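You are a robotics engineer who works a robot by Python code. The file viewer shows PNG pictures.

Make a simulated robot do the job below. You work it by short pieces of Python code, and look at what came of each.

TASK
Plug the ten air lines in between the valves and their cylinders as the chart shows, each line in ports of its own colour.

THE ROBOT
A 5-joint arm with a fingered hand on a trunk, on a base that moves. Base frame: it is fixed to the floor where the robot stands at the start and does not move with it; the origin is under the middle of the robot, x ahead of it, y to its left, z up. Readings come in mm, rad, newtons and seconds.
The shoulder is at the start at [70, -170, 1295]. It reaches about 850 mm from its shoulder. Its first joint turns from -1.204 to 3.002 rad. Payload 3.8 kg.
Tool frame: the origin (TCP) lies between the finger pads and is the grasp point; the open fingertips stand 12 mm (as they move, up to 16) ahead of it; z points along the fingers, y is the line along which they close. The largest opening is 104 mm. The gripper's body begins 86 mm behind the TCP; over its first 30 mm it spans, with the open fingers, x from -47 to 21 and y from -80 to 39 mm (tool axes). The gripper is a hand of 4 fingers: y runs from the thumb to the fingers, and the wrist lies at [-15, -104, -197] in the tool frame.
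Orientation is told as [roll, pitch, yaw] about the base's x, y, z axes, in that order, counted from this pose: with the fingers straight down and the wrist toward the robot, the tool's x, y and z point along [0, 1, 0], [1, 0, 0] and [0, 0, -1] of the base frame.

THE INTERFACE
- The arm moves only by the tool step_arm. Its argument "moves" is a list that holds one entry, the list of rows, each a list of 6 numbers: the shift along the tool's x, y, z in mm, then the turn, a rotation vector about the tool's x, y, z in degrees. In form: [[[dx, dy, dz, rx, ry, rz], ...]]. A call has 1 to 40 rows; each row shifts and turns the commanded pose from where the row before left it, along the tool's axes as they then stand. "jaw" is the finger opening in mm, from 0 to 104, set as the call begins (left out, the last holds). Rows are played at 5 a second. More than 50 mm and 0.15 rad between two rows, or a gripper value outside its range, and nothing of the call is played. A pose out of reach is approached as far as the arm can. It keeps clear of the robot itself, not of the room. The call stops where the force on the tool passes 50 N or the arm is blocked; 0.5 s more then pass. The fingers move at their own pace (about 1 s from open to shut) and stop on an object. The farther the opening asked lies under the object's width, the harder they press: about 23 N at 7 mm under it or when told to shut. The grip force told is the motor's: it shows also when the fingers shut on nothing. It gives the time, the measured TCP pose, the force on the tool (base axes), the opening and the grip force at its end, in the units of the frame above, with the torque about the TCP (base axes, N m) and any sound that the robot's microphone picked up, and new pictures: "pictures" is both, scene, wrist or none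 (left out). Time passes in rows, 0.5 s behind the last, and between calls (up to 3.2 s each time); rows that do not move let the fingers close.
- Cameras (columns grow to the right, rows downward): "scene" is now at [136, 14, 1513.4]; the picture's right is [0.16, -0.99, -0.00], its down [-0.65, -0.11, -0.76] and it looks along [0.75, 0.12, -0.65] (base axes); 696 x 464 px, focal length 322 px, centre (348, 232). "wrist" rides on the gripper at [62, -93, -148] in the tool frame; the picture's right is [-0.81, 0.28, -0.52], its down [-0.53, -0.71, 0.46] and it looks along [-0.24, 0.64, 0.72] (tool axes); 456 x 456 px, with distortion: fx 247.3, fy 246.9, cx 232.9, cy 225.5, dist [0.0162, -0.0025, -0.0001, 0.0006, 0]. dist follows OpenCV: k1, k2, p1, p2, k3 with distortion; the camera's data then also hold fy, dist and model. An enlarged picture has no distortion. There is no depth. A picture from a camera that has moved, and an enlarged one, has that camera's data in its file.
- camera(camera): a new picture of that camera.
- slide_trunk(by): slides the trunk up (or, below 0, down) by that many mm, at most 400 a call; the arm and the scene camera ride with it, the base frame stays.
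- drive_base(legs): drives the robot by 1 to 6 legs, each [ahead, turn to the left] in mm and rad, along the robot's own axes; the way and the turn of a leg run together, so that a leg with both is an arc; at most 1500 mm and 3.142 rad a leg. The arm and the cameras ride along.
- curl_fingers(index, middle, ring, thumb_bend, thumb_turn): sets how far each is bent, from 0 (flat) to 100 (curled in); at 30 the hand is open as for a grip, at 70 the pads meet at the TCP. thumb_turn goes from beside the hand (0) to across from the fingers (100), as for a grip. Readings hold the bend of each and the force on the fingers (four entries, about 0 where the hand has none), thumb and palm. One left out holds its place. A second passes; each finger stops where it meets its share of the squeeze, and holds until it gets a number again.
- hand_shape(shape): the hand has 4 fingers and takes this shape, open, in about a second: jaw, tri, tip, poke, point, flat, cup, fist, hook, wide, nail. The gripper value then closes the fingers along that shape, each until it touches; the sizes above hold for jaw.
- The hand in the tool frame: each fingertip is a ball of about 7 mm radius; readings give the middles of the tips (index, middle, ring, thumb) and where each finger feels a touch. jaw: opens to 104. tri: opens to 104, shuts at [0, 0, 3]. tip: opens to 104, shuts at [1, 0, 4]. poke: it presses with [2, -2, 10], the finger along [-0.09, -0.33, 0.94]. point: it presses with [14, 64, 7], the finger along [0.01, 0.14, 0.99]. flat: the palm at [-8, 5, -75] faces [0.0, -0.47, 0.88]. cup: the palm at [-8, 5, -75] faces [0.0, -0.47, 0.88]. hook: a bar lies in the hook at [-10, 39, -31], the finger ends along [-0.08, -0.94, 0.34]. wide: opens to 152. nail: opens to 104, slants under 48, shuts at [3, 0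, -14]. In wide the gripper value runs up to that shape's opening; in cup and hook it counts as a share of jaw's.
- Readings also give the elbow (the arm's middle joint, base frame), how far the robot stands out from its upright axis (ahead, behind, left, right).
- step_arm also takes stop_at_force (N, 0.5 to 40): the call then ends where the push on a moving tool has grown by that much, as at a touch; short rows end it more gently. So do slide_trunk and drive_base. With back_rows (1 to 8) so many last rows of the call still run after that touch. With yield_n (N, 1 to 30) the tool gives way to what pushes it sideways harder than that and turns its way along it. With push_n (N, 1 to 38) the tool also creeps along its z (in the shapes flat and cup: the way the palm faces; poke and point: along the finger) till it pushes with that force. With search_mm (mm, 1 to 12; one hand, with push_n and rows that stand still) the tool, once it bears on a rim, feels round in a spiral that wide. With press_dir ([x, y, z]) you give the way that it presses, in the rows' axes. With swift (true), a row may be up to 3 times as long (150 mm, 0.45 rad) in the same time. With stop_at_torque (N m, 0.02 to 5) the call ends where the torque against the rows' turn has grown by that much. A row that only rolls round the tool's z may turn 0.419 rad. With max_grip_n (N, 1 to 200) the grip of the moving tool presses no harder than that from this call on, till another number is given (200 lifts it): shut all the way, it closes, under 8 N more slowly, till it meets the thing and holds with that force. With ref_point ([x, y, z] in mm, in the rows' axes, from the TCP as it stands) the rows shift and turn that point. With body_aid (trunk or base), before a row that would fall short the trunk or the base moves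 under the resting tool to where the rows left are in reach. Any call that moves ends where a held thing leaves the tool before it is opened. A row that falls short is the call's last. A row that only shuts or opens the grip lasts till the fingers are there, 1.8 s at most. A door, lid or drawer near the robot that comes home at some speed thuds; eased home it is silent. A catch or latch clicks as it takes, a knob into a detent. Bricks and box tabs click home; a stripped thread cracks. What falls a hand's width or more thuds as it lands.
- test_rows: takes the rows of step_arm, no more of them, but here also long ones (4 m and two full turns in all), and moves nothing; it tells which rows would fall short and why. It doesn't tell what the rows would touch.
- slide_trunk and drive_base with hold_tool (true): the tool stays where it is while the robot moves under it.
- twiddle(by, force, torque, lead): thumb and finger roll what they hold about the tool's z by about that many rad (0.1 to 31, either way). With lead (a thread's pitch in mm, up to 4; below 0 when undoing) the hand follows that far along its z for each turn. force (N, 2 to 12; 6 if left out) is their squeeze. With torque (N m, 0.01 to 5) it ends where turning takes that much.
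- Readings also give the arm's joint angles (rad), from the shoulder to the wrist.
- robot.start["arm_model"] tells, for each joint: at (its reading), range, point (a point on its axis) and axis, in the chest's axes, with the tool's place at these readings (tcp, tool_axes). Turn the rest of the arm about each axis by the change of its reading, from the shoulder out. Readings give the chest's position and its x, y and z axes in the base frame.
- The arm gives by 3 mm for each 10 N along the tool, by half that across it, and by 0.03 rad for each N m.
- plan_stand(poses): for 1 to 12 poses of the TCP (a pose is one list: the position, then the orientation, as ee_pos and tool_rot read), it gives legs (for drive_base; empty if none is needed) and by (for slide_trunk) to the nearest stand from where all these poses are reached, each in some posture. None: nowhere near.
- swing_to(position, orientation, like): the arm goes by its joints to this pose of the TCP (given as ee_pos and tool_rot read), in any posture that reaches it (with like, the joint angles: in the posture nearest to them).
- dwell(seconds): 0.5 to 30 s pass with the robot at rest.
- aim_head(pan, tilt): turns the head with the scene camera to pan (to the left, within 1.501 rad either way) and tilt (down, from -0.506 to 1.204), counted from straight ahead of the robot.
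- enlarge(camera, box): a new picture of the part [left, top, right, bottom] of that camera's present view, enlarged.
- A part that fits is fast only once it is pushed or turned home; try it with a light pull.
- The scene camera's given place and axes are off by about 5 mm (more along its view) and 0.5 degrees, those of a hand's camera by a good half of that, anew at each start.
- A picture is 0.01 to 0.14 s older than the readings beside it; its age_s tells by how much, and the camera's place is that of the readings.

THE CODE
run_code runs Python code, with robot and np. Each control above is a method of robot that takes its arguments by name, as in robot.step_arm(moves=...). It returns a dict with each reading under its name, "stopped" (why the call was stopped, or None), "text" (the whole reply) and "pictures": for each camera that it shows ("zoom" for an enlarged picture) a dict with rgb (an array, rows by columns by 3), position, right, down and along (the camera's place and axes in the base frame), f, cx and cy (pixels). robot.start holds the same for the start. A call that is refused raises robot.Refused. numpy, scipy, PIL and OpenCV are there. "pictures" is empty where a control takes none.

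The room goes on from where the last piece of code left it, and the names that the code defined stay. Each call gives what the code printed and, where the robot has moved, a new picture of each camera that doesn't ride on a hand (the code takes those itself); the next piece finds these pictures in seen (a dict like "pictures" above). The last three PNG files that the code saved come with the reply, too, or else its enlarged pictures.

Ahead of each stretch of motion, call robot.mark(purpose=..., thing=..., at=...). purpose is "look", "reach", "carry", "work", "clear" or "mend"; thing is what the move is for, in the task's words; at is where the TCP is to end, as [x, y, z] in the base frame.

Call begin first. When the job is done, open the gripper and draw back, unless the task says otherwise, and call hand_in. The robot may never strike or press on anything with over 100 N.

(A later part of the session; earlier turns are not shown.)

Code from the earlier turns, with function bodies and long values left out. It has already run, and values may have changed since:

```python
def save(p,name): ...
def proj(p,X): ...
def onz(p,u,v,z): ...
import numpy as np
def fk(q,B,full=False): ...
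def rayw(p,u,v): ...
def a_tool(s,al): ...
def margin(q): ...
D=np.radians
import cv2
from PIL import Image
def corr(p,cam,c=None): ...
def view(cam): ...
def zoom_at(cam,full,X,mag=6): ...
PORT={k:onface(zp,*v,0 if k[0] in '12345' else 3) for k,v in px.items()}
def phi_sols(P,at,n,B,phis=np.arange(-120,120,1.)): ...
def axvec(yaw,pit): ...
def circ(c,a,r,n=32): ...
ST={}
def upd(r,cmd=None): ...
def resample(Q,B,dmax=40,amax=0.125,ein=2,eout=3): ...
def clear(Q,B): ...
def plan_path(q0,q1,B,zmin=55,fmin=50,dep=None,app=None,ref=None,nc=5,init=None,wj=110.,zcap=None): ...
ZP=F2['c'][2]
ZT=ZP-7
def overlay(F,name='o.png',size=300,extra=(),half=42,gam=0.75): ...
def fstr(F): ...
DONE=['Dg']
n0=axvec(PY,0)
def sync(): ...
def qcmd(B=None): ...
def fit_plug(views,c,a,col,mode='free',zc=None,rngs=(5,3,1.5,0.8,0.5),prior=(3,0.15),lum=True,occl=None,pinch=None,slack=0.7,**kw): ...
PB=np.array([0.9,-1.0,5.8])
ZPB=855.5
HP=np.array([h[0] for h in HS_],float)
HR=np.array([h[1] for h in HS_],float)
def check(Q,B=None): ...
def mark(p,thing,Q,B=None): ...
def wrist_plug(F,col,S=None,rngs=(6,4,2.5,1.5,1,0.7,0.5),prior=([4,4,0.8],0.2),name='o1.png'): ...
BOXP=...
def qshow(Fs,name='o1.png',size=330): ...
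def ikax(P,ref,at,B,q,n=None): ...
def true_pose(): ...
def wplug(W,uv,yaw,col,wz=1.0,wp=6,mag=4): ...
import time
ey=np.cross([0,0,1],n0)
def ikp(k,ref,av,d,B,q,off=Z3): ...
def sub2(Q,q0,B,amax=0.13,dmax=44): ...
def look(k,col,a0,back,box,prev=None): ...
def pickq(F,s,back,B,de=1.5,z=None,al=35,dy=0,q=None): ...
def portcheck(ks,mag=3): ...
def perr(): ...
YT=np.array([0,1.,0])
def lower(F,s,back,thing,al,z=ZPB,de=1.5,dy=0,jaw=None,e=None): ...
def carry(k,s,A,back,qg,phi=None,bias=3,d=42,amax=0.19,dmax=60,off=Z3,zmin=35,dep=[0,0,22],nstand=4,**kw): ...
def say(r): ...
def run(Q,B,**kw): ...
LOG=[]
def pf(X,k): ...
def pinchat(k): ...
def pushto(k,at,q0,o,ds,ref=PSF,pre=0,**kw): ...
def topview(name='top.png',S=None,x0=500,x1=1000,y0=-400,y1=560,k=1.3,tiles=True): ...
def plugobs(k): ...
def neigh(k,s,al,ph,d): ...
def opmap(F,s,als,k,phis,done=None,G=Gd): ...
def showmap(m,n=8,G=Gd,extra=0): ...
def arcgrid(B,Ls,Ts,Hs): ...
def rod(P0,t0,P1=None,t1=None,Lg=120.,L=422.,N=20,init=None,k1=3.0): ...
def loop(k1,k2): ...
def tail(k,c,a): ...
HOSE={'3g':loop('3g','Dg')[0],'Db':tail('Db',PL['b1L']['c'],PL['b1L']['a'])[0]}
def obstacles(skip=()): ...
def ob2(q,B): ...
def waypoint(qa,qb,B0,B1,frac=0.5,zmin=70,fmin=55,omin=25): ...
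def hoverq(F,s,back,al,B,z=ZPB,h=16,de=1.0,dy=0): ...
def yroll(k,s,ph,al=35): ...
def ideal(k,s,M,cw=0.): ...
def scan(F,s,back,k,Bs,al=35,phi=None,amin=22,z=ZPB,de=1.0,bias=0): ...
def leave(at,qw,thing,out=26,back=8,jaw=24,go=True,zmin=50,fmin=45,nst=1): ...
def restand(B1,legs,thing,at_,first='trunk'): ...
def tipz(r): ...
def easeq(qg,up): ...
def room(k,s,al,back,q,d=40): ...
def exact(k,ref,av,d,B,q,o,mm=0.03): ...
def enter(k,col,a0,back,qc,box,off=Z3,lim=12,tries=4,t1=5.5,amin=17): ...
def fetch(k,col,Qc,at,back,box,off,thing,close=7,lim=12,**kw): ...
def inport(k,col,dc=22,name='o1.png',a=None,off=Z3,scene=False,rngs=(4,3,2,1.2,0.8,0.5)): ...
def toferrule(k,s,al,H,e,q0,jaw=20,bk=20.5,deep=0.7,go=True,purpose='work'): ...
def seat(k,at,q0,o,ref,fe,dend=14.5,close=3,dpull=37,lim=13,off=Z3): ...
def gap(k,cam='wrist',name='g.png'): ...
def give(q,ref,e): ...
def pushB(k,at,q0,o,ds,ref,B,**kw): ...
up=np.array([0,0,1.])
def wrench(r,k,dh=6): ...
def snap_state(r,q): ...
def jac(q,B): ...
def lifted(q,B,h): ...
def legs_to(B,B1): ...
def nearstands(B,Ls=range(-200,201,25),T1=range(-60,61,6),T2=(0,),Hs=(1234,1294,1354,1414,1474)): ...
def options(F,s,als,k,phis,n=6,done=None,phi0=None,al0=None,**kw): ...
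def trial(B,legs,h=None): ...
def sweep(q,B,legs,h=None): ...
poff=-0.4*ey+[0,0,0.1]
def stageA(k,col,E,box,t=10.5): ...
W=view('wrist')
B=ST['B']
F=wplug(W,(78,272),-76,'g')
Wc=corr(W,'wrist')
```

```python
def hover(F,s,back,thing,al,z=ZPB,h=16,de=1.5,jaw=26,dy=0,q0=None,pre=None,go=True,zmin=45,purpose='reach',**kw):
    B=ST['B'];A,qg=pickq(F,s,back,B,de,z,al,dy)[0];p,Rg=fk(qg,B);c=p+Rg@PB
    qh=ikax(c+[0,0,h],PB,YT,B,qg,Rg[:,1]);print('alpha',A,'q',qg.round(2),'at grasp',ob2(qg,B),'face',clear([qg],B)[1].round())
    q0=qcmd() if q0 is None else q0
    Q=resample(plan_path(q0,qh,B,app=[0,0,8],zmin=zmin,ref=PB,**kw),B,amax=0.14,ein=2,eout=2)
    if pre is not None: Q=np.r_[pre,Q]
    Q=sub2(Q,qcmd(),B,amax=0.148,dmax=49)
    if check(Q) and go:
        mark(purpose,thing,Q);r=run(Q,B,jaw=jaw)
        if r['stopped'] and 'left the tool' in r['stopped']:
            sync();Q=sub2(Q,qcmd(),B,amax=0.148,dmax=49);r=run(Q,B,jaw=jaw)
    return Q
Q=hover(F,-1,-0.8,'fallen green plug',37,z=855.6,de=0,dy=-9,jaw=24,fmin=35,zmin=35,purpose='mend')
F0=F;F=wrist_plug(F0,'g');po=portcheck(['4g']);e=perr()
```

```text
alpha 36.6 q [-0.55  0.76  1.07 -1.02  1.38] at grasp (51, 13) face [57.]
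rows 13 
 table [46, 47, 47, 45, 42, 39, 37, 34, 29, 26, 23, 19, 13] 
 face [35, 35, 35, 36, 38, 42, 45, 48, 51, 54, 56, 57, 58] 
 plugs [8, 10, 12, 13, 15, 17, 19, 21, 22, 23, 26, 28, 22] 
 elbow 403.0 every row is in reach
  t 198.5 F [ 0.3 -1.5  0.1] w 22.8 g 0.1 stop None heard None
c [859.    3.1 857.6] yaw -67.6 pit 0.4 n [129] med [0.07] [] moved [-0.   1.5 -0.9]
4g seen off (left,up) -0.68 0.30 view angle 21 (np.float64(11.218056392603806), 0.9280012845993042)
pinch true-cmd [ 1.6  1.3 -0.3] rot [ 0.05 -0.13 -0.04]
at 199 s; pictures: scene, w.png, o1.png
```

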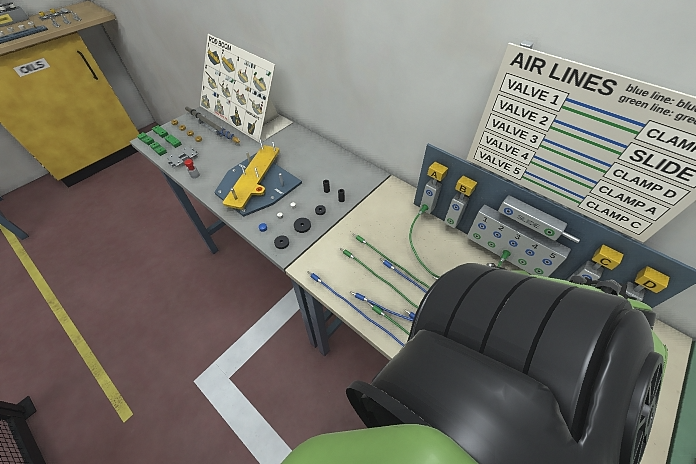

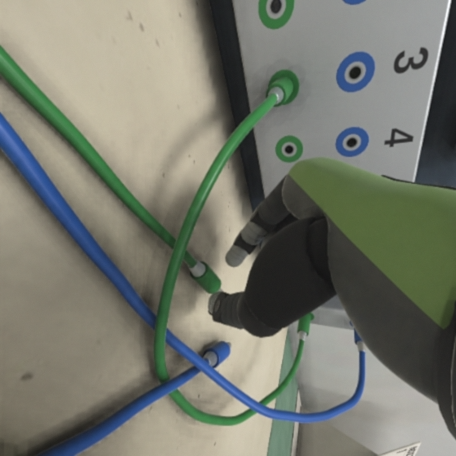

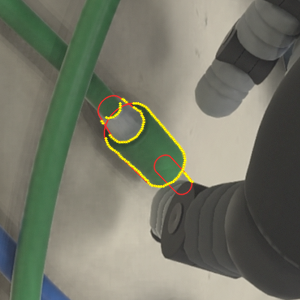

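```python
qg,A=lower(F,-1,-0.8,'green air line, right plug',37,z=854.8,e=e,de=0,dy=-9);X=tipz(ST['r']);print(ST['r'].get('touch'))
print('tips rel plug (along, side)',[(round((x-F['c'])@F['a'],1),round((x-F['c'])@np.cross([0,0,1],F['a']),1)) for x in X])
HOSE.pop('Ag');Qc,at=carry('4g',-1,A,0,qg,phi=-22,bias=-1,off=poff-np.array([0.8,2.0,-0.3]),amax=0.145,dmax=46,zmin=30,dep=[0,0,18],fmin=35,d=42)
```

```text
t 199.6 stop None p [858.7, 2.5, 861.9] F [-0.8, 0.5, 2.6] T [-0.01, 0.01, 0.01] w 23.3 g 0.0 tips [-0.3 18.8  4.5] [ -0.1 -20.2   3.1] q [-0.555  0.764  1.077 -1.028  1.381] h 1475.4 touch: [[3.3, 20.3, 11.8], None, None, [2.8, -23.2, 12.0]] joints allow a turn about the tool's z of: [0.0, 0.0]
   err [ 0.6 -1.5  1.6] [-2. -2. -0.] model [-0.7 -0.7  0.3]
pinch true-cmd [0.4 1.4 0.7] rot [-0.06 -0.21  0.09]
alpha 36.2 pinch [858.1   2.5 855.8] aim [859.3   2.4 854.8] [1.4, 0.0, 0.1, 0.0, 0.8, 0.1] | alpha 35.8 out -1.9 along -0.2 y 1.0
tip centres above table [7.4 8.2] F [-0.8  0.5  2.6] [1.4, 0.0, 0.1, 0.0, 0.8, 0.1]
[[3.3, 20.3, 11.8], None, None, [2.8, -23.2, 12.0]]
tips rel plug (along, side) [(np.float64(3.5), np.float64(18.5)), (np.float64(-3.5), np.float64(-19.9))]
phi -23.0 q [-0.89  1.04  1.11 -0.09  0.53] of [np.float64(-84.0), np.float64(-23.0)]
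rows 13 
 table [7, 14, 16, 20, 26, 31, 35, 40, 46, 52, 52, 46, 44] 
 face [59, 57, 53, 48, 44, 41, 40, 41, 39, 35, 37, 38, 31] 
 plugs [20, 27, 23, 20, 19, 17, 16, 15, 14, 17, 15, 8, 5] 
 pinch [[859, 0, 866], [869, 6, 874], [880, 16, 886], [890, 25, 897], [896, 36, 908], [904, 52, 915], [913, 59, 908]] every row is in reach
at 200 s; pictures: scene
```

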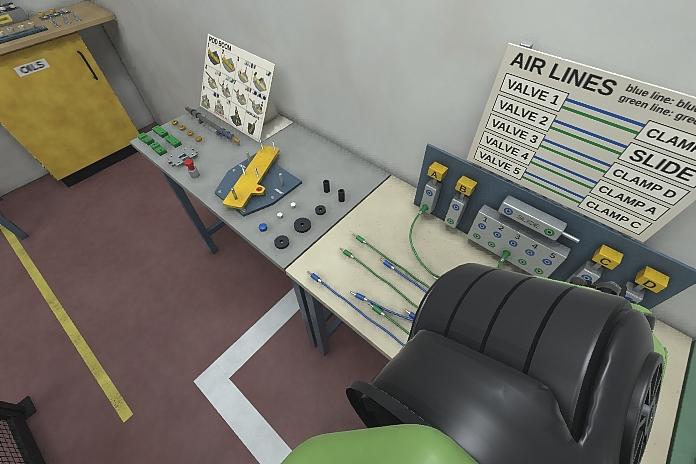

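```python
qs=easeq(qg,-1.0);Qc[:4]=qs;mark('carry','green air line to valve 4',Qc);LG_=[]
def step(Q,prev=None,**kw):
    r=run(Q,B,**kw);print('    ',r['fingertips'][0],r['fingertips'][3],r['finger forces'],r.get('touch'))
    G=look('4g','g',at,0,BOXP,prev);LG_.append(G);print('     c',G['c'].round(1),'ay %.1f'%np.degrees(G['a'][1]));return r,(G['c'],G['a'])
r,pv=step(Qc[:5],jaw=0,max_grip_n=12)
if not r['stopped']: r,pv=step(Qc[5:9],None)
qshow(LG_,'o1.png',400)
```

```text
t 201.5 F [ 0.9 -0.6  0.9] w 9.4 g 4.6 stop None heard None
     [1.5, 12.3, 3.7] [-0.6, -12.7, 3.2] [4.9, 0.0, 0.0, 0.0, 4.9, 0.0] [[-0.1, 8.6, 5.3], None, None, [1.6, -6.9, 3.6]]
  look n 75/79 tip depth -89.3 off [-82.  -40.2] dir -54.0 2.8 | alpha 33.7 out -0.9 along -1.7 y -0.2
     c [ 1.9 -1.2  4.1] ay 7.6
  t 202.7 F [-0.4 -0.2 -0.8] w 9.4 g 5.2 stop None heard None
     [1.5, 12.3, 3.7] [0.9, -11.9, 2.5] [4.6, 0.1, 0.1, 0.1, 4.4, 0.1] [[0.9, 8.8, 4.6], None, None, [1.6, -7.2, 3.8]]
  look n 78/82 tip depth -57.2 off [-60.9 -20.7] dir -41.6 4.1 | alpha 32.6 out -0.5 along -1.9 y 0.1
     c [ 2.3 -0.9  4.3] ay 3.9
at 203 s; pictures: scene, o1.png
```

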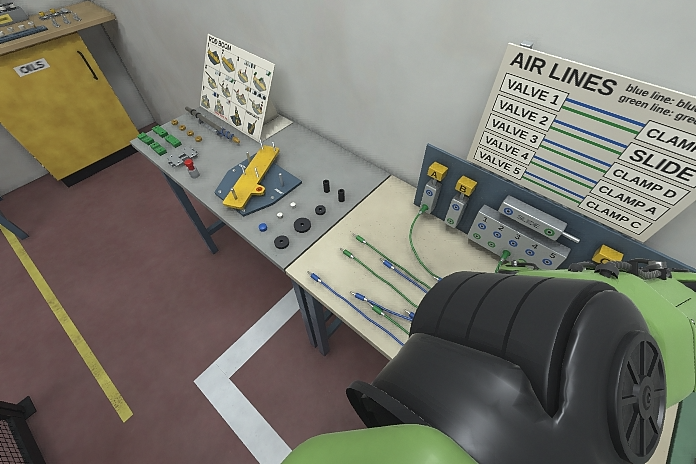

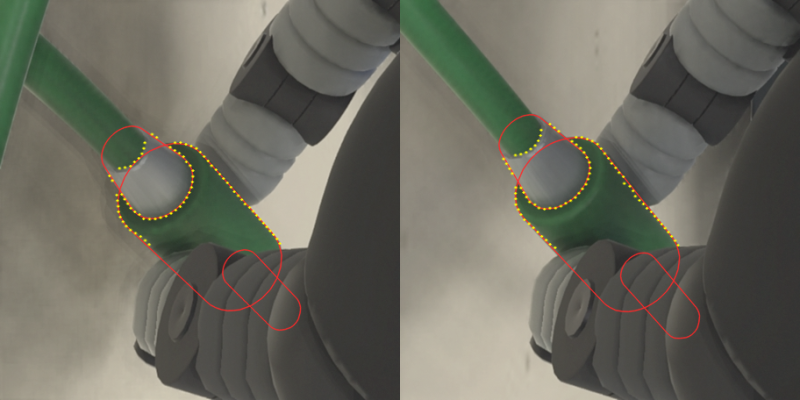

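```python
r,pv=step(Qc[9:13],pv)
if not r['stopped'] and LG_[-1]['n']>30:
    r,pv=step(Qc[13:],pv)
    if not r['stopped'] and LG_[-1]['n']>30:
        robot.mark(purpose='work',thing='feed the plug into port 4g',at=(PORT['4g']-25*n0).round().tolist())
        E=enter('4g','g',pv[1],0,Qc[-1],BOXP,off=poff,lim=13)
        if E and E['inside']: r=stageA('4g','g',E,BOXP)
qshow(LG_[2:],'o1.png',400)
if LOG: qshow(LOG[-4:],'o2.png')
```

```text
t 204.2 F [-0.9  0.2  0. ] w 8.5 g 6.8 stop None heard None
     [2.4, 7.1, 3.7] [0.2, -5.4, 0.2] [0.0, 0.0, 0.0, 0.0, 0.0, 0.0] None
  look n 0/0 tip depth -31.8 off [-32.1   0.7] dir -20.2 2.0 | alpha 33.2 out 0.2 along 0.1 y -0.5
     c [ 1.  -1.5  6. ] ay 0.0
at 204 s; pictures: scene, o1.png
```

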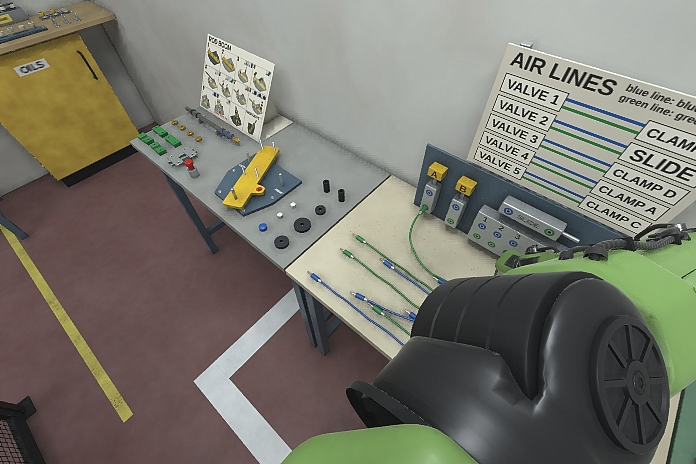

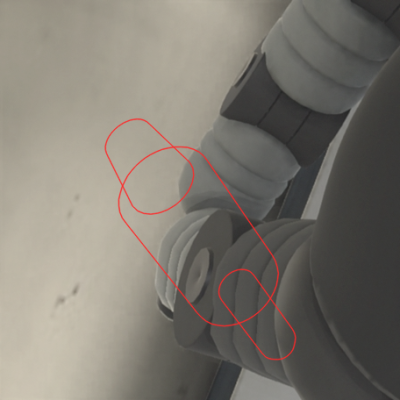

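```python
r=robot.dwell(seconds=0.5);say(r);W=view('wrist');save(W,'w.png')
```

```text
t 205.1 F [-0.4  0.5  1. ] w 0.1 g 12.1 stop None heard None
at 205 s; pictures: scene, w.png
```

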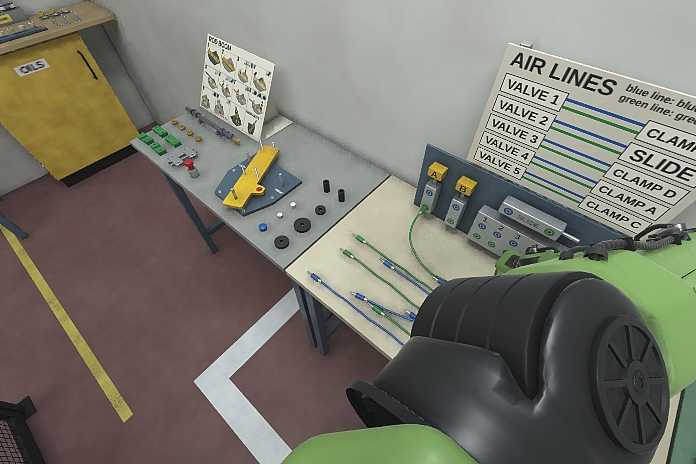

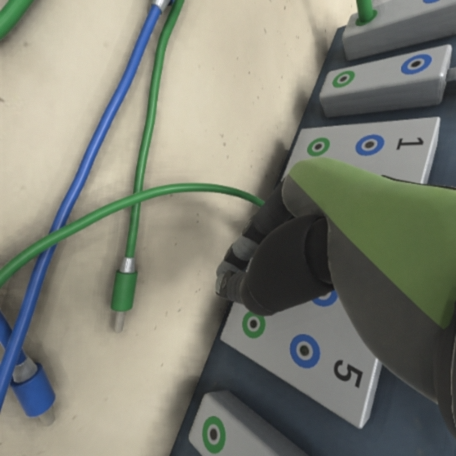

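```python
F=wplug(W,(124,291),-67,'g');HOSE['Ag']=tail('Ag',F['c'],F['a'])[0]
print([(dy,[(A,q.round(1).tolist()) for A,q in pickq(F,-1,0,B,0,856,40,dy)]) for dy in (0,-3,-6,-9)])
O=options(F,-1,range(32,53,3),'4g',np.arange(-30,10,3.),n=5,T2=(0,),phi0=-22,al0=42,Hs=(1414,1474))
```

```text
c [859.8   4.3 858.8] yaw -66.7 pit 0.3 n [172] med [0.04]
[(0, []), (-3, []), (-6, [(np.float64(31.5), [-0.6, 0.8, 1.1, -0.9, 1.4])]), (-9, [(np.float64(35.8), [-0.6, 0.8, 1.1, -1.0, 1.4])])]
stands 606 feasible 51
0 [ 238. -182.] 103 1476 legs [   0. -150.   12.] cost 0.27/0.85 al 41 de 0 phi -21 [-0.3  0.7  0.9 -1.1  1.2] [-0.8  1.   1.1 -0.3  0.6]
1 [ 225. -108.] 97 1476 legs [  0. -75.   6.] cost 0.49/0.91 al 38 de 0 phi -21 [-0.5  0.8  1.1 -1.   1.3] [-0.8  1.   1.1 -0.2  0.5]
2 [ 227. -133.] 97 1476 legs [   0. -100.    6.] cost 0.37/0.98 al 35 de 0 phi -15 [-0.5  0.8  1.1 -1.   1.3] [-0.8  1.   1.  -0.1  0.6]
3 [220. -83.] 91 1476 legs [  0. -50.   0.] cost 0.46/1.00 al 32 de 0 phi -12 [-0.5  0.8  1.1 -1.   1.3] [-0.8  1.   1.   0.1  0.6]
4 [ 235. -157.] 103 1476 legs [   0. -125.   12.] cost 0.49/1.02 al 41 de 0 phi -24 [-0.4  0.7  1.  -1.1  1.3] [-0.8  1.   1.1 -0.3  0.6]
at 205 s; pictures: 706_zoom.png
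```

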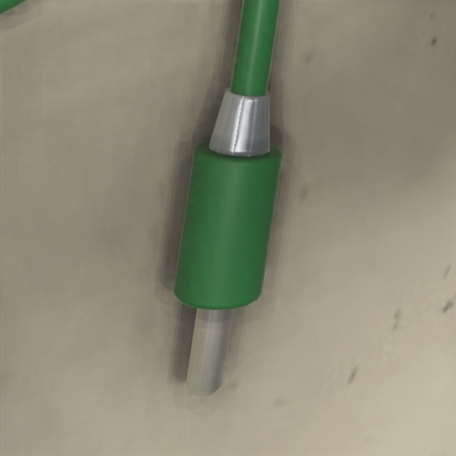

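```python
scan(F,-1,0,'4g',[((l,t),trial(B,[[l,D(t)]])) for l in (-150,-180) for t in (12,15,18)],al=44,phi=(-20,15),z=856,de=0)
legs=[[-165,D(15)]];B1=trial(B,legs);qhv,A=hoverq(F,-1,0,44,B1,z=856,de=0)
qw=waypoint(qcmd(),qhv,B,B1,frac=0.6,zmin=62,fmin=45,omin=15);sweep(qw,B,legs)
```

```text
(-150, 12) [ 237. -182.] 103 1475 al 38.5 [-0.4  0.8  1.  -1.1  1.3] 0.72 [(-18, [-0.7, 1.0, 0.9, -0.1, 0.6], 0.32, 0.22)]
(-150, 15) [ 241. -181.] 106 1475 al 42.2 [-0.4  0.7  0.9 -1.1  1.3] 0.71 [(-22, [-0.8, 1.0, 0.9, -0.2, 0.6], 0.28, 0.2)]
(-150, 18) [ 245. -180.] 109 1475 al 45.8 [-0.4  0.7  0.9 -1.1  1.3] 0.71 [(-28, [-0.8, 1.0, 1.0, -0.3, 0.5], 0.25, 0.19)]
(-180, 12) [ 241. -211.] 103 1475 al 36.9 [-0.4  0.8  0.9 -1.1  1.3] 0.79 [(-12, [-0.7, 1.0, 0.9, -0.0, 0.6], 0.39, 0.23)]
(-180, 15) [ 246. -211.] 106 1475 al 40.6 [-0.4  0.7  0.9 -1.1  1.3] 0.78 [(-18, [-0.7, 1.0, 0.9, -0.1, 0.6], 0.34, 0.21)]
(-180, 18) [ 250. -210.] 109 1475 al 44.3 [-0.4  0.7  0.9 -1.1  1.3] 0.77 [(-24, [-0.8, 1.0, 0.9, -0.2, 0.6], 0.3, 0.2)]
waypoint [-0.7   0.94  1.34 -1.01  1.07] [([884.0, 66.0, 926.0], 62, 44, 17), ([860.0, 72.0, 926.0], 62, 75, 15)]
sweep table/face/hose [(62, 51, 18), (62, 58, 17), (62, 64, 16), (62, 69, 15), (62, 75, 15)] hand ends at [860.  72. 926.]
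at 205 s; pictures: none, as the robot has not moved
```

```python
def goq(q1,purpose,thing,jaw=None,go=True,**kw):
    B=ST['B'];q0=qcmd();Q=sub2(resample(plan_path(q0,q1,B,ref=PB,**kw),B,amax=0.14,ein=2,eout=2),q0,B,amax=0.148,dmax=49)
    if check(Q) and go:
        mark(purpose,thing,Q);j={'jaw':jaw} if jaw else {};r=run(Q,B,**j)
        if r['stopped'] and 'left the tool' in r['stopped']: sync();r=run(sub2(Q,qcmd(),B,amax=0.148,dmax=49),B,**j)
    return Q
legs=[[-170,D(17)]];B1=trial(B,legs);qw=waypoint(qcmd(),qhv,B,B1,frac=0.6,zmin=65,fmin=45,omin=18)
Q=goq(qw,'mend','fallen green plug',jaw=23,zmin=45,fmin=35)
r=restand(B1,legs,'fallen green plug',F['c']);B=ST['B']
Q=hover(F,-1,-0.5,'fallen green plug',44,z=855.3,de=0,jaw=23,fmin=35,zmin=35,purpose='mend')
F0=F;F=wrist_plug(F0,'g');po=portcheck(['4g']);e=perr()
```

```text
waypoint [-0.72  0.94  1.34 -1.04  1.06] [([885.0, 47.0, 929.0], 65, 44, 24), ([861.0, 71.0, 929.0], 65, 75, 18)]
rows 7 
 table [46, 48, 52, 56, 60, 64, 66] 
 face [39, 39, 40, 41, 42, 43, 43] 
 plugs [13, 14, 14, 16, 20, 23, 25] 
 elbow 456.0 every row is in reach
  t 206.9 F [ 0.6  0.9 -0.7] w 22.1 g 0.0 stop None heard None
  t 208.6 F [-0.7  0.6 -0.3] w 22.1 g 0.1 stop None heard None
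   sync: meas-cmd [-2.8  1.9 -0.2] [-3.  1.  0.]
[ 246.3 -197.4] 108.3 1474.2
alpha 44.0 q [-0.41  0.73  0.88 -1.12  1.28] at grasp (52, 7) face [64.]
rows 7 
 table [64, 59, 51, 42, 28, 20, 13] 
 face [75, 74, 73, 69, 66, 65, 64] 
 plugs [17, 18, 15, 15, 15, 15, 11] 
 elbow 384.0 every row is in reach
  t 210.4 F [-0.1  0.6  0.1] w 22.1 g 0.0 stop None heard None
c [857.4   7.3 857.3] yaw -66.5 pit 0.1 n [109] med [0.06] [] moved [-2.4  3.  -1.5]
4g none
pinch true-cmd [ 0.6  1.8 -1.4] rot [ 0.06  0.07 -0.31]
at 210 s; pictures: scene, w.png, o1.png
```

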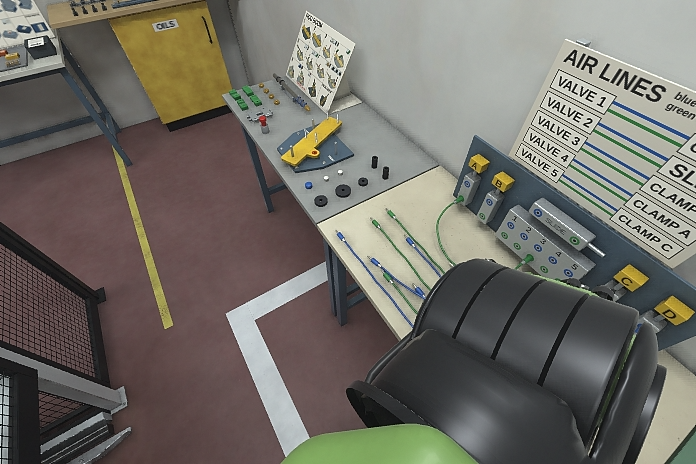

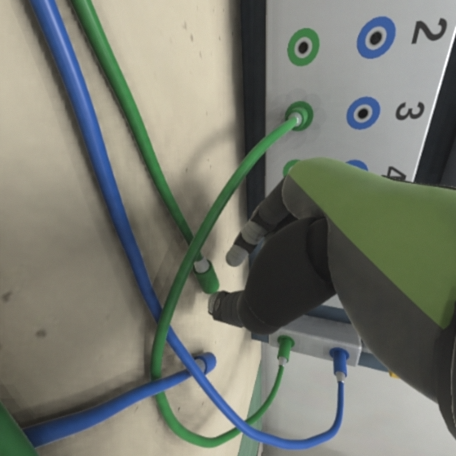

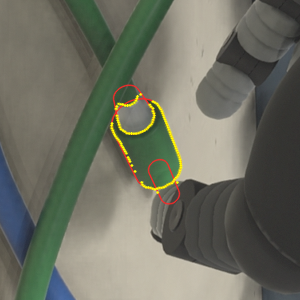

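```python
po=portcheck(['3b','2g'])
qg,A=lower(F,-1,-0.5,'green air line, right plug',44,z=854.0,e=e,de=0);X=tipz(ST['r']);print(ST['r'].get('touch'))
print('tips rel plug (along, side)',[(round((x-F['c'])@F['a'],1),round((x-F['c'])@np.cross([0,0,1],F['a']),1)) for x in X])
HOSE.pop('Ag');Qc,at=carry('4g',-1,A,0,qg,phi=-22,bias=-2,off=poff-np.array([0.6,1.8,-1.0]),amax=0.147,dmax=46,zmin=30,dep=[0,0,14],fmin=33,d=41,nstand=3)
room('4g',-1,A,0,Qc[-1]);print(ob2(Qc[-1],B),ob2(ikp('4g',PB,at,21,B,Qc[-1]),B))
```

```text
3b seen off (left,up) 0.07 -0.57 view angle 8 (np.float64(11.309722222222216), 0.935506284236908)
2g seen off (left,up) 0.18 -0.73 view angle 9 (np.float64(11.28472222222222), 0.9389835596084595)
t 211.5 stop None p [856.3, 8.2, 860.4] F [-0.4, 0.2, 3.9] T [-0.05, -0.06, -0.02] w 21.7 g 0.1 tips [ 0.3 17.3  4.5] [ -1.5 -19.1   2.5] q [-0.412  0.73   0.899 -1.124  1.286] h 1475.2 touch: [[3.2, 20.9, 11.7], None, None, [2.8, -22.6, 11.8]] joints allow a turn about the tool's z of: [0.0, 0.0]
   err [-0.3 -0.3  0.1] [-6. -2. -1.] model [0.5 0.4 0.8]
pinch true-cmd [-0.2  2.2 -1.9] rot [-0.34 -0.07  0.11]
alpha 43.0 pinch [856.8   7.2 853.5] aim [857.6   6.8 854. ] [2.4, 0.1, 0.0, 0.0, 2.0, 0.0] | alpha 43.7 out -3.9 along 0.2 y 0.6
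tip centres above table [4.6 7.3] F [-0.4  0.2  3.9] [2.4, 0.1, 0.0, 0.0, 2.0, 0.0]
[[3.2, 20.9, 11.7], None, None, [2.8, -22.6, 11.8]]
tips rel plug (along, side) [(np.float64(-0.7), np.float64(17.7)), (np.float64(-0.7), np.float64(-18.7))]
phi -23.0 q [-0.87  1.    1.09 -0.29  0.66] of [np.float64(-23.0)]
rows 11 
 table [6, 13, 21, 30, 37, 42, 47, 52, 50, 46, 45] 
 face [66, 62, 57, 51, 44, 42, 40, 37, 40, 42, 34] 
 plugs [9, 12, 14, 14, 14, 12, 11, 12, 10, 5, 5] 
 pinch [[859, 6, 864], [876, 14, 879], [893, 29, 897], [900, 44, 908], [905, 57, 913], [914, 59, 908]] every row is in reach
(0,0) m 0.31/0.37 miss 0.0 face 21 | (10,0) m 0.41/0.45 miss 0.0 face 21 | (-10,0) m 0.27/0.36 miss 0.0 face 16 | (0,6) m 0.35/0.40 miss 0.0 face 20 | (0,-6) m 0.28/0.36 miss 0.0 face 19
(18, 2) (5, 1)
at 212 s; pictures: scene, 726_zoom.png, 727_zoom.png
```

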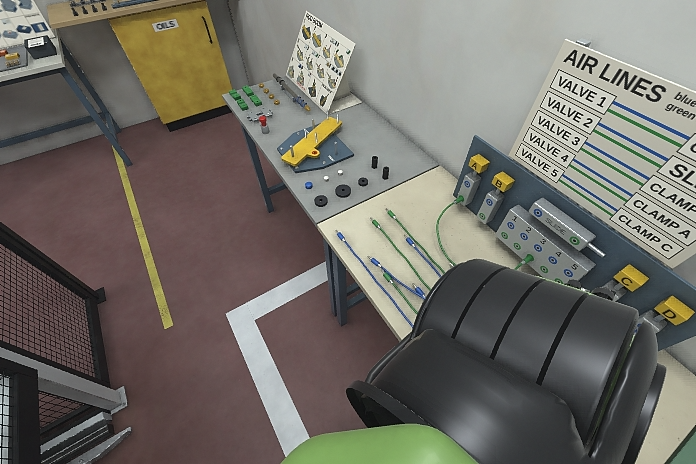

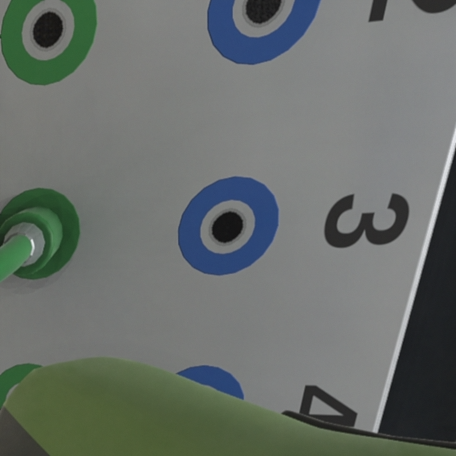

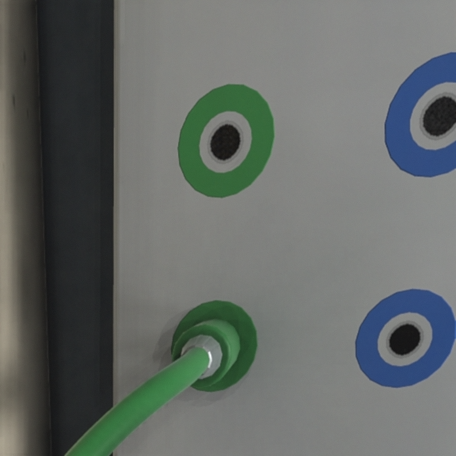

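```python
def stageA(k,col,E,box,t=10.5,lim=16):
    B=ST['B'];q=E['q'];Q=[]
    for tt in (8,t,t): q=ikp(k,E['Pp'],E['av'],31+E['bk']-tt,B,q,E['o']);Q.append(q)
    r=run(np.array(Q),B,max_grip_n=lim,stop_at_force=12);E['q']=q;print('  ',r['finger forces'])
    G=look(k,col,E['G']['a'],E['bk'],box,(E['G']['c'],E['G']['a']));LOG.append(G);E['G']=G;return r
poff=-0.3*ey
Qc=np.r_[Qc[:1],Qc];Qc[:4]=easeq(qg,-0.6)
E=fetch('4g','g',Qc,at,0,BOXP,poff,'green air line to valve 4',close=22,lim=19)
if E and E['inside']: r=stageA('4g','g',E,BOXP)
if LOG: qshow(LOG[-4:],'o1.png')
```

```text
t 215.0 F [-0.1  0.3 -0.7] w 8.3 g 10.1 stop None heard None
  look n 75/75 tip depth -10.7 off [0.5 7.3] dir -1.3 5.0 | alpha 36.6 out -2.0 along 0.2 y 1.1
  turn 3.1 f 0.00 far False
  t 216.5 F [-4.  -0.8  1.2] w 7.4 g 15.0 stop None heard None
  look n 72/73 tip depth 2.8 off [-1.5  0.2] dir -3.2 7.0 | alpha 32.5 out -1.4 along -0.1 y 1.0
  t 217.5 F [-11.6  -0.3   0.4] w 7.8 g 16.3 stop None heard None
   [17.4, 0.0, 0.0, 0.1, 19.1, 0.0]
  look n 71/71 tip depth 3.7 off [-1.8  1. ] dir -6.6 7.3 | alpha 32.5 out -1.3 along -0.7 y 1.3
at 218 s; pictures: scene, o1.png
```

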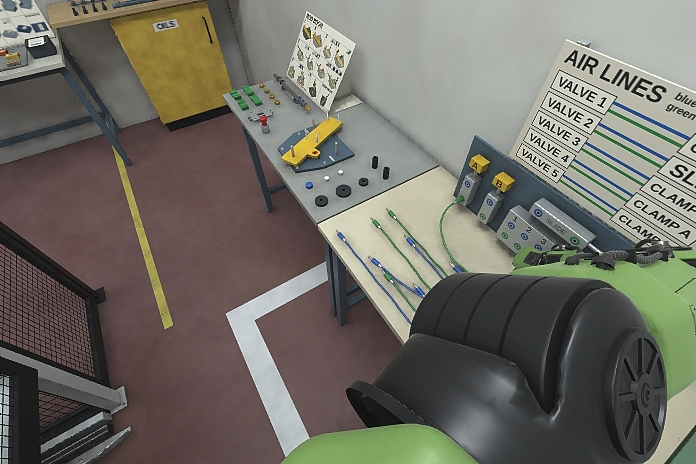

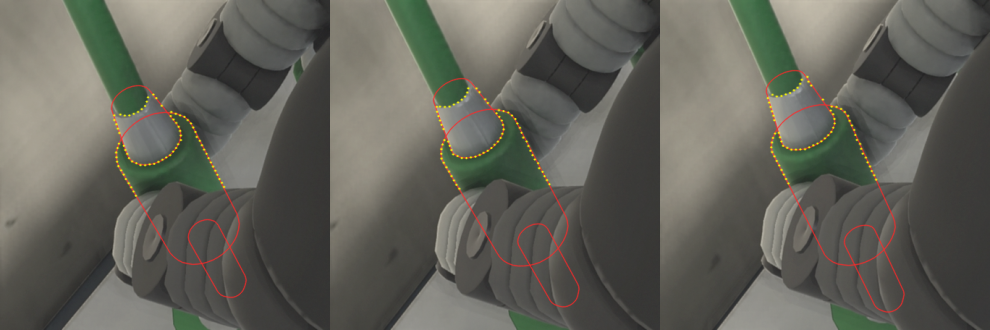

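```python
po=portcheck(['4b','5g','5b'],mag=3);W=true_pose();save(W,'w.png');wrench(ST['r'],'4g',dh=0);G=E['G'];print(G['c'],G['a'],ST['r'].get('touch'),ST['r']['fingertips'],E['o'])
z=robot.enlarge(camera='wrist',box=[195,255,285,345])['pictures']['zoom'];pc=corr(z,'wrist');im=z['rgb'].copy()
for rr in (3.2,5.5,11.2): cv2.polylines(im,[np.round(proj(pc,circ(PORT['4g'],n0,rr))*16).astype(np.int32)],True,(255,255,0),1,cv2.LINE_AA,4)
Image.fromarray(im).save('z.png')
```

```text
4b seen off (left,up) -1.36 1.23 view angle 26 (np.float64(11.312499999999993), 0.935659646987915)
5g seen off (left,up) -1.27 1.28 view angle 32 (np.float64(11.28333333333333), 0.9405946731567383)
5b seen off (left,up) -1.25 1.19 view angle 19 (np.float64(11.327777777777772), 0.9344173669815063)
axial 11.6 side(left,up) 0.4 0.4 | moment at hole (left,up) 40 39 | as side force on the tool -1.4 1.4
[0.67  0.303 4.485] [-0.822 -0.189  0.537] [[1.5, 9.4, 4.3], None, None, [2.5, -5.1, 2.6]] [[-0.8, 12.9, 4.6], [-8.8, -1.9, -58.6], [-24.9, -3.0, -67.0], [2.9, -9.4, 2.5]] [-0.347 -2.074 -2.335]
at 218 s; pictures: w.png, z.png
```

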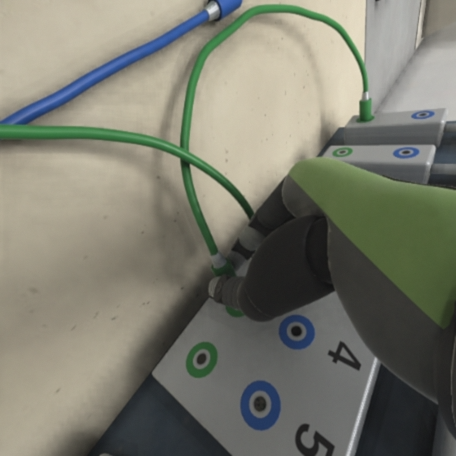

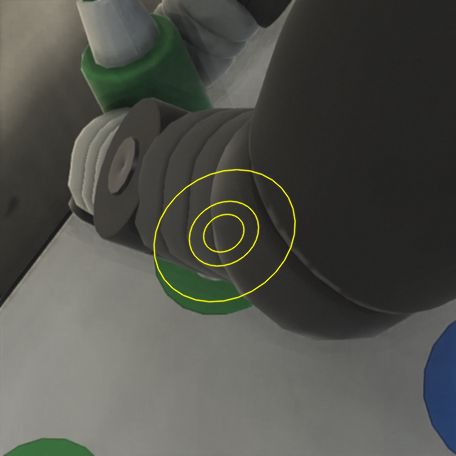

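```python
v=np.mean(list(po.values()),0);Pw=G['p']+G['R']@E['Pp']-v;print('pinch',pf(Pw,'4g').round(1));pl=pf(Pw,'4g');do=-(pl[1]*ey+pl[2]*up)
d0=31+E['bk']-10.5;B0=B.copy()
qh,r=pushB('4g',E['av'],E['q'],np.array([E['o']+do*u for u in (0.35,0.7,0.9,0.9,0.9)]),(d0+1.5,d0+1.5,d0,d0-0.5,d0-0.5),E['Pp'],B0,stop_at_force=8);E['q']=qh;E['o']=E['o']+0.9*do
G=look('4g','g',G['a'],0,BOXP,(G['c'],G['a']));po=portcheck(['4b','5g'],mag=3);wrench(r,'4g');qshow([G],'o1.png')
```

```text
pinch [26.2  2.9 -3.9]
  t 218.7 F [-2.6  1.2 -2.1] w 7.4 g 16.3 stop None heard None
  margin 0.31 [17.3, 0.0, 0.0, 0.1, 16.0, 0.1] [-0.8, 12.9, 4.6] [-1.6, -9.4, 2.9]
  look n 70/71 tip depth 8.6 off [-1.4 -0.4] dir 1.8 -1.7 | alpha 39.2 out -2.2 along 0.9 y 1.2
4b none
5g seen off (left,up) -1.11 -0.95 view angle 34 (np.float64(11.362499999999995), 0.9250391125679016)
axial 2.5 side(left,up) 1.4 -2.1 | moment at hole (left,up) -45 -87 | as side force on the tool 2.9 -1.5
at 219 s; pictures: scene, o1.png
```

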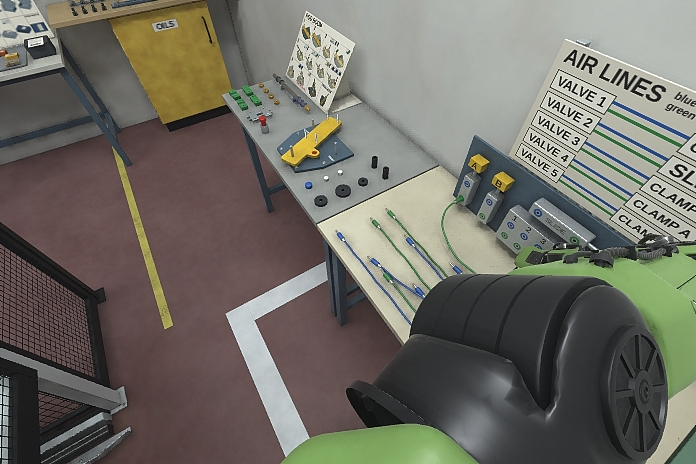

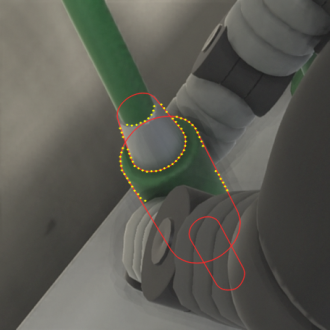

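```python
o=E['o']+0.6*ey-0.5*up
qh,r=pushB('4g',E['av'],E['q'],np.array([o+up*u for u in (0,0.3,0.7,1.1,1.5,1.8,1.8,1.8)]),(20,17.5,15,12,9,6.5,6.5,6.5),E['Pp'],B0,stop_at_force=29,max_grip_n=23)
G=look('4g','g',G['a'],0,BOXP,None);wrench(r,'4g');qshow([G],'o1.png');print(pinchat('4g'))
```

```text
t 220.5 F [-11.9  -0.7  -2.9] w 7.3 g 23.4 stop None heard snap
  margin 0.31 [23.6, 0.1, 0.0, 0.1, 22.7, 0.0] [1.1, 13.1, 4.6] [1.0, -9.0, 3.1]
  look n 65/68 tip depth 15.9 off [-0.6 -0.7] dir 0.4 -1.9 | alpha 39.8 out -1.0 along -1.5 y 1.2
axial 11.9 side(left,up) 0.0 -2.9 | moment at hole (left,up) -98 -51 | as side force on the tool 2.2 -4.3
[14.753 -1.901  1.522]
at 221 s; pictures: scene, o1.png
```

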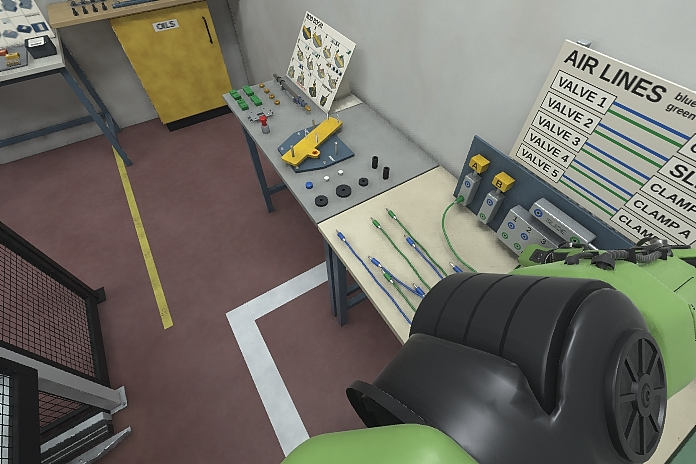

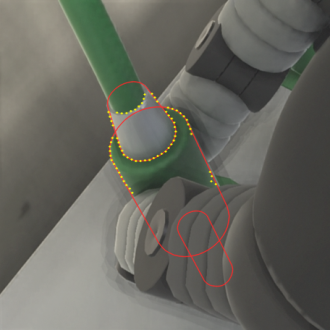

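```python
DONE.append('4g');HOSE['4g']=loop('4g','Ag')[0]
qh,r=pushB('4g',E['av'],qh,np.array([o+up*u for u in (0.8,0,-0.5,-0.5,-0.5)]),(10.5,14,16.5,16.5,16.5),E['Pp'],B0)
G=look('4g','g',G['a'],0,BOXP,(G['c'],G['a']));at=E['av'];W=view('wrist');save(W,'w.png')
```

```text
t 221.8 F [3.6 1.8 0.8] w 6.9 g 22.8 stop None heard None
  margin 0.33 [23.1, 0.1, 0.0, 0.0, 21.4, 0.1] [1.5, 13.1, 4.3] [-2.2, -9.6, 2.9]
  look n 68/69 tip depth 16.3 off [-1.  -0.3] dir 2.0 -0.9 | alpha 38.6 out -2.4 along 1.0 y 1.5
at 222 s; pictures: scene, w.png
```

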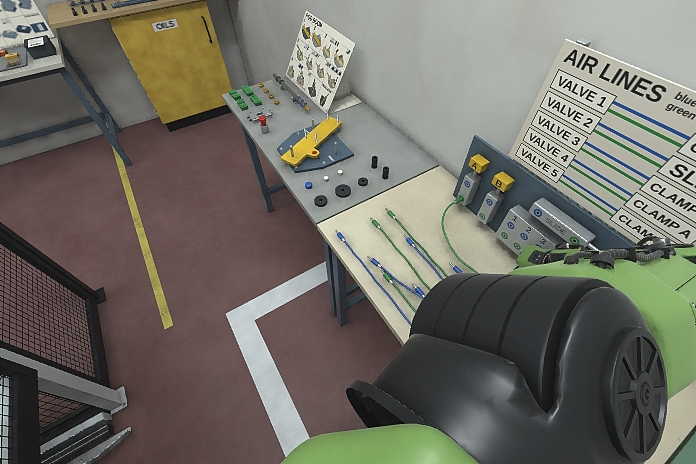

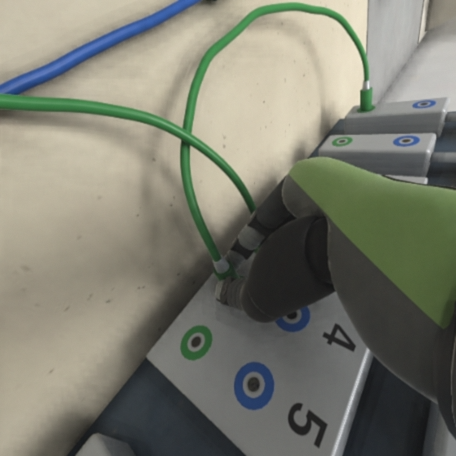

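```python
S=view('scene');z=zoom_at('scene',S,np.array([720,300,860.]),3.5);save(z,'z.png')
z2=robot.enlarge(camera='wrist',box=[150,0,280,130])['pictures']['zoom'];save(z2,'z2.png')
```

```text
at 222 s; pictures: z.png, z2.png
```

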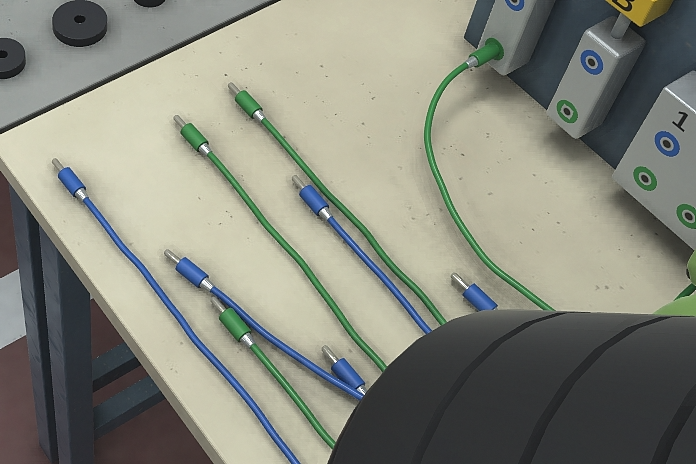

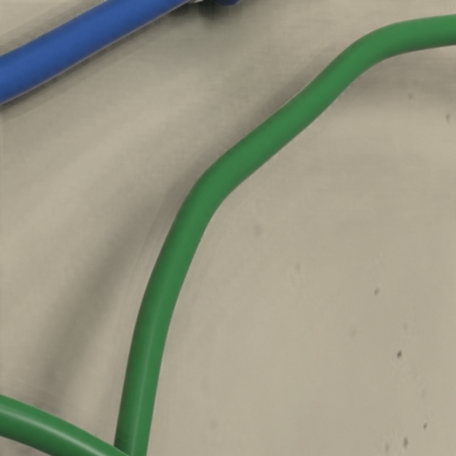

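```python
def zplug(z,uv,yaw,col,cam='scene',wz=1.5,wp=10):
    X=onz(corr(z,cam),*uv,ZP);S_=view(cam)
    G_=fit_plug([(cam,zoom_at(cam,S_,X,6 if cam=='scene' else 4))],X,axvec(D(yaw),0),col,rngs=(6,4,2.5,1.5,1,0.7,0.5),prior=([6,6,3],0.3),mode='table',zc=ZP,wz=wz,wp=wp);print(fstr(G_));return G_
F=zplug(z,(479,298),100,'b');overlay(F,'o1.png',300)
zc_=corr(z,'scene');print([onz(zc_,*uv,ZT+3).round() for uv in ((490,265),(520,291),(548,308),(440,318))])
HOSE['Db']=tail('Db',F['c'],F['a'])[0]
X,M=loop('3b','Db');print(ideal('3b',1,M),ideal('3b',1,M,0.003))
O=options(F,1,range(26,48,3),'3b',np.arange(-15,70,3.),n=10,T2=(0,-20,-40,-60),T1=range(-72,30,6),Ls=range(-100,326,25),phi0=40,al0=33)
```

```text
c [777.  193.  856.9] yaw 107.9 pit 16.2 n [121] med [0.06]
[array([810., 217., 853.]), array([814., 185., 853.]), array([824., 161., 853.]), array([739., 197., 853.])]
(np.float64(42.0), np.float64(9.8)) (np.float64(26.0), np.float64(8.1))
stands 1815 feasible 120
0 [ 242. -151.] 84 1475 legs [  0.  50. -24.] cost 0.79/1.69 al 29 de 0 phi 3 [-0.3  0.6  1.1 -0.3  1.7] [ 0.3  0.7  0.9 -1.6  2.8]
1 [ 240. -126.] 84 1475 legs [  0.  75. -24.] cost 0.73/1.72 al 29 de 0 phi 0 [-0.3  0.7  1.2 -0.3  1.7] [ 0.2  0.7  0.9 -1.6  2.8]
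2 [ 254. -125.] 82 1475 legs [-20.  75.  -6.] cost 0.58/1.75 al 26 de 0 phi 0 [-0.3  0.6  1.2 -0.4  1.7] [ 0.2  0.7  1.  -1.7  2.8]
3 [ 245. -151.] 78 1475 legs [  0.  50. -30.] cost 0.70/1.78 al 26 de -2 phi 9 [-0.1  0.6  1.2 -0.4  1.5] [ 0.3  0.6  0.9 -1.6  2.8]
4 [240. -52.] 78 1475 legs [  0. 150. -30.] cost 0.50/1.81 al 26 de 0 phi -3 [-0.4  0.7  1.3 -0.3  1.7] [ 0.1  0.7  1.1 -1.7  2.7]
5 [ 244. -126.] 78 1475 legs [  0.  75. -30.] cost 0.66/1.83 al 26 de -2 phi 6 [-0.2  0.6  1.2 -0.4  1.5] [ 0.3  0.7  1.  -1.6  2.7]
6 [ 245. -175.] 84 1475 legs [  0.  25. -24.] cost 0.84/1.85 al 26 de -2 phi 6 [-0.2  0.6  1.1 -0.4  1.6] [ 0.3  0.7  0.8 -1.6  2.8]
7 [ 237. -101.] 84 1475 legs [  0. 100. -24.] cost 0.67/1.85 al 26 de 0 phi -6 [-0.4  0.7  1.2 -0.3  1.8] [ 0.2  0.7  0.8 -1.7  2.7]
8 [ 256. -100.] 82 1475 legs [-20. 100.  -6.] cost 0.61/1.87 al 26 de 0 phi -3 [-0.4  0.6  1.3 -0.4  1.7] [ 0.2  0.7  1.  -1.7  2.8]
9 [ 255. -151.] 76 1475 legs [-20.  50. -12.] cost 0.73/1.88 al 26 de -2 phi 12 [-0.1  0.5  1.2 -0.4  1.4] [ 0.3  0.6  1.  -1.6  2.8]
at 222 s; pictures: o1.png
```

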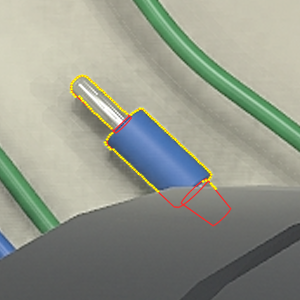

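```python
F=zplug(z,(479,298),100,'b',wz=5,wp=400)
BOXES=[((-36,0),(-116,116),(884,992)),((-36,0),(-125,82),(1029,1067)),((-80,-33),(-330,330),(850,1100)),((-200,-42),(-300,300),(1090,1500))]
for l in (-270,-180,180,270): BOXES+=[((-36,0),(l-19,l+19),(884,1014)),((-38,2),(l-21,l+21),(1030,1070))]
BX=np.array(BOXES,float)
def panel(Q,B):
    o=[]
    for q in Q:
        p,R=fk(q,B);X=pf(p+HP@R.T,'3g');X[:,2]+=PORT['3g'][2];d=np.maximum(BX[None,:,:,0]-X[:,None],X[:,None]-BX[None,:,:,1])
        s=np.linalg.norm(np.clip(d,0,None),axis=2)+np.minimum(d.max(2),0);o.append((s.min(1)-HR).min())
    return np.array(o)
def scan2(F,s,back,k,Bs,phi,al0,amin=20,amax=52,z=ZPB,de=0.5,n=10,dmin=15,wphi=0.012,wal=0.03,dys=(0,)):
    out=[]
    for lab,B1,mc in Bs:
      for dy in dys:
        pk=[x for x in pickq(F,s,back,B1,de,z,al0,dy) if amin<=x[0]<=amax and margin(x[1])>0.12]
        if not pk: continue
        A,q=pk[0];at=a_tool(s,D(A))
        for ph,qi in phi_sols(PORT[k]-35*n0,at,n0,B1,np.arange(phi[0]-phi[1],phi[0]+phi[1]+1,3.)):
            qa=ikp(k,PB,at,45+back,B1,qi);qb=ikp(k,PB,at,dmin,B1,qa);m=min(margin(qa),margin(qb));se=np.abs(qa-qb).max()/(45+back-dmin)*35
            if m<0.1 or se>0.4: continue
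            pc_=panel([ikp(k,PB,at,dmin+2,B1,qb)],B1)[0];ob=ob2(ikp(k,PB,at,dmin+4,B1,qb),B1);el=min(clear([q,qb],B1)[2])
            if pc_<3 or el<110: continue
            c=mc+wphi*abs(ph-phi[0])+wal*abs(A-al0)+3*max(0,0.25-m)+2*max(0,se-0.25)+0.04*max(0,6-ob[0])+0.02*max(0,3-ob[1])+0.03*abs(dy)+0.03*max(0,10-pc_)+2*max(0,0.3-margin(q))+0.02*max(0,5-min(ob2(q,B1)))
            out.append((c,lab,B1,A,q,ph,qb,m,se,pc_,ob,dy))
    out.sort(key=lambda x:x[0])
    for i,(c,lab,B1,A,q,ph,qb,m,se,pc_,ob,dy) in enumerate(out[:n]): print(i,'%.2f'%c,lab,B1[:2].round(),round(np.degrees(B1[2])),round(B1[3]),'al',A,'dy',dy,q.round(1),ob2(q,B1),'phi',ph,qb.round(1),'m %.2f se %.2f panel %.0f'%(m,se,pc_),ob)
    return out
def stands(**kw):
    G_,mc,lg=nearstands(ST['B'],**kw);return [(tuple(lg[:,i].astype(int).tolist()),G_[:,i].copy(),mc[i]*0.6) for i in range(len(mc))]
t=time.time();Bs=stands(T2=(0,),T1=range(-72,-20,4),Ls=range(-150,151,30),Hs=(1294,1384));print(len(Bs));O=scan2(F,1,18.3,'3b',Bs,(30,36),32,amin=20);print(time.time()-t)
```

```text
c [776.8 192.6 857.2] yaw 96.8 pit 0.0 n [119] med [0.07]
144
0 0.88 (0, 90, -52) [ 260. -114.] 56 1384 al 30.0 dy 0 [-0.   0.3  1.6 -0.8  1.2] (89, -8) phi 33.0 [ 0.4  0.4  1.4 -1.6  2.7] m 0.28 se 0.15 panel 9 (28, 46)
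1 0.89 (0, 120, -56) [267. -86.] 52 1475 al 31.4 dy 0 [ 0.   0.2  1.2 -0.4  1.1] (89, -8) phi 39.0 [ 0.3  0.4  1.2 -1.3  2.7] m 0.24 se 0.15 panel 9 (26, 43)
2 0.93 (0, 60, -48) [ 254. -142.] 60 1384 al 32.3 dy 0 [-0.   0.3  1.5 -0.7  1.3] (89, -8) phi 33.0 [ 0.4  0.5  1.4 -1.6  2.7] m 0.20 se 0.15 panel 9 (27, 44)
3 0.94 (0, 90, -60) [ 265. -116.] 48 1475 al 32.7 dy 0 [ 0.1  0.1  1.1 -0.4  0.9] (89, -8) phi 48.0 [ 0.4  0.3  1.1 -1.2  2.7] m 0.26 se 0.16 panel 9 (24, 39)
4 0.95 (0, 90, -56) [ 263. -115.] 52 1384 al 30.7 dy 0 [ 0.   0.2  1.6 -0.8  1.1] (89, -8) phi 39.0 [ 0.4  0.4  1.4 -1.6  2.6] m 0.30 se 0.15 panel 9 (26, 44)
5 0.96 (0, 60, -44) [ 252. -142.] 64 1384 al 32.6 dy 0 [-0.1  0.4  1.6 -0.7  1.4] (89, -8) phi 30.0 [ 0.4  0.5  1.3 -1.7  2.8] m 0.17 se 0.15 panel 9 (29, 46)
6 0.97 (0, 120, -60) [271. -88.] 48 1475 al 30.9 dy 0 [ 0.1  0.1  1.2 -0.4  1. ] (89, -8) phi 45.0 [ 0.3  0.3  1.2 -1.2  2.6] m 0.30 se 0.16 panel 9 (25, 42)
7 0.97 (0, 150, -52) [267. -56.] 56 1475 al 31.1 dy 0 [-0.1  0.3  1.3 -0.4  1.2] (89, -8) phi 33.0 [ 0.2  0.5  1.3 -1.4  2.7] m 0.21 se 0.15 panel 9 (28, 46)
8 0.98 (0, 60, -52) [ 256. -143.] 56 1384 al 32.7 dy 0 [ 0.   0.2  1.5 -0.7  1.2] (89, -8) phi 39.0 [ 0.4  0.4  1.4 -1.5  2.7] m 0.21 se 0.15 panel 9 (26, 42)
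9 0.99 (0, 90, -64) [ 268. -117.] 44 1475 al 32.5 dy 0 [ 0.2  0.   1.  -0.4  0.9] (89, -8) phi 51.0 [ 0.4  0.2  1.1 -1.1  2.6] m 0.32 se 0.16 panel 9 (23, 38)
5.1634509563446045
at 222 s; pictures: 765_zoom.png
```

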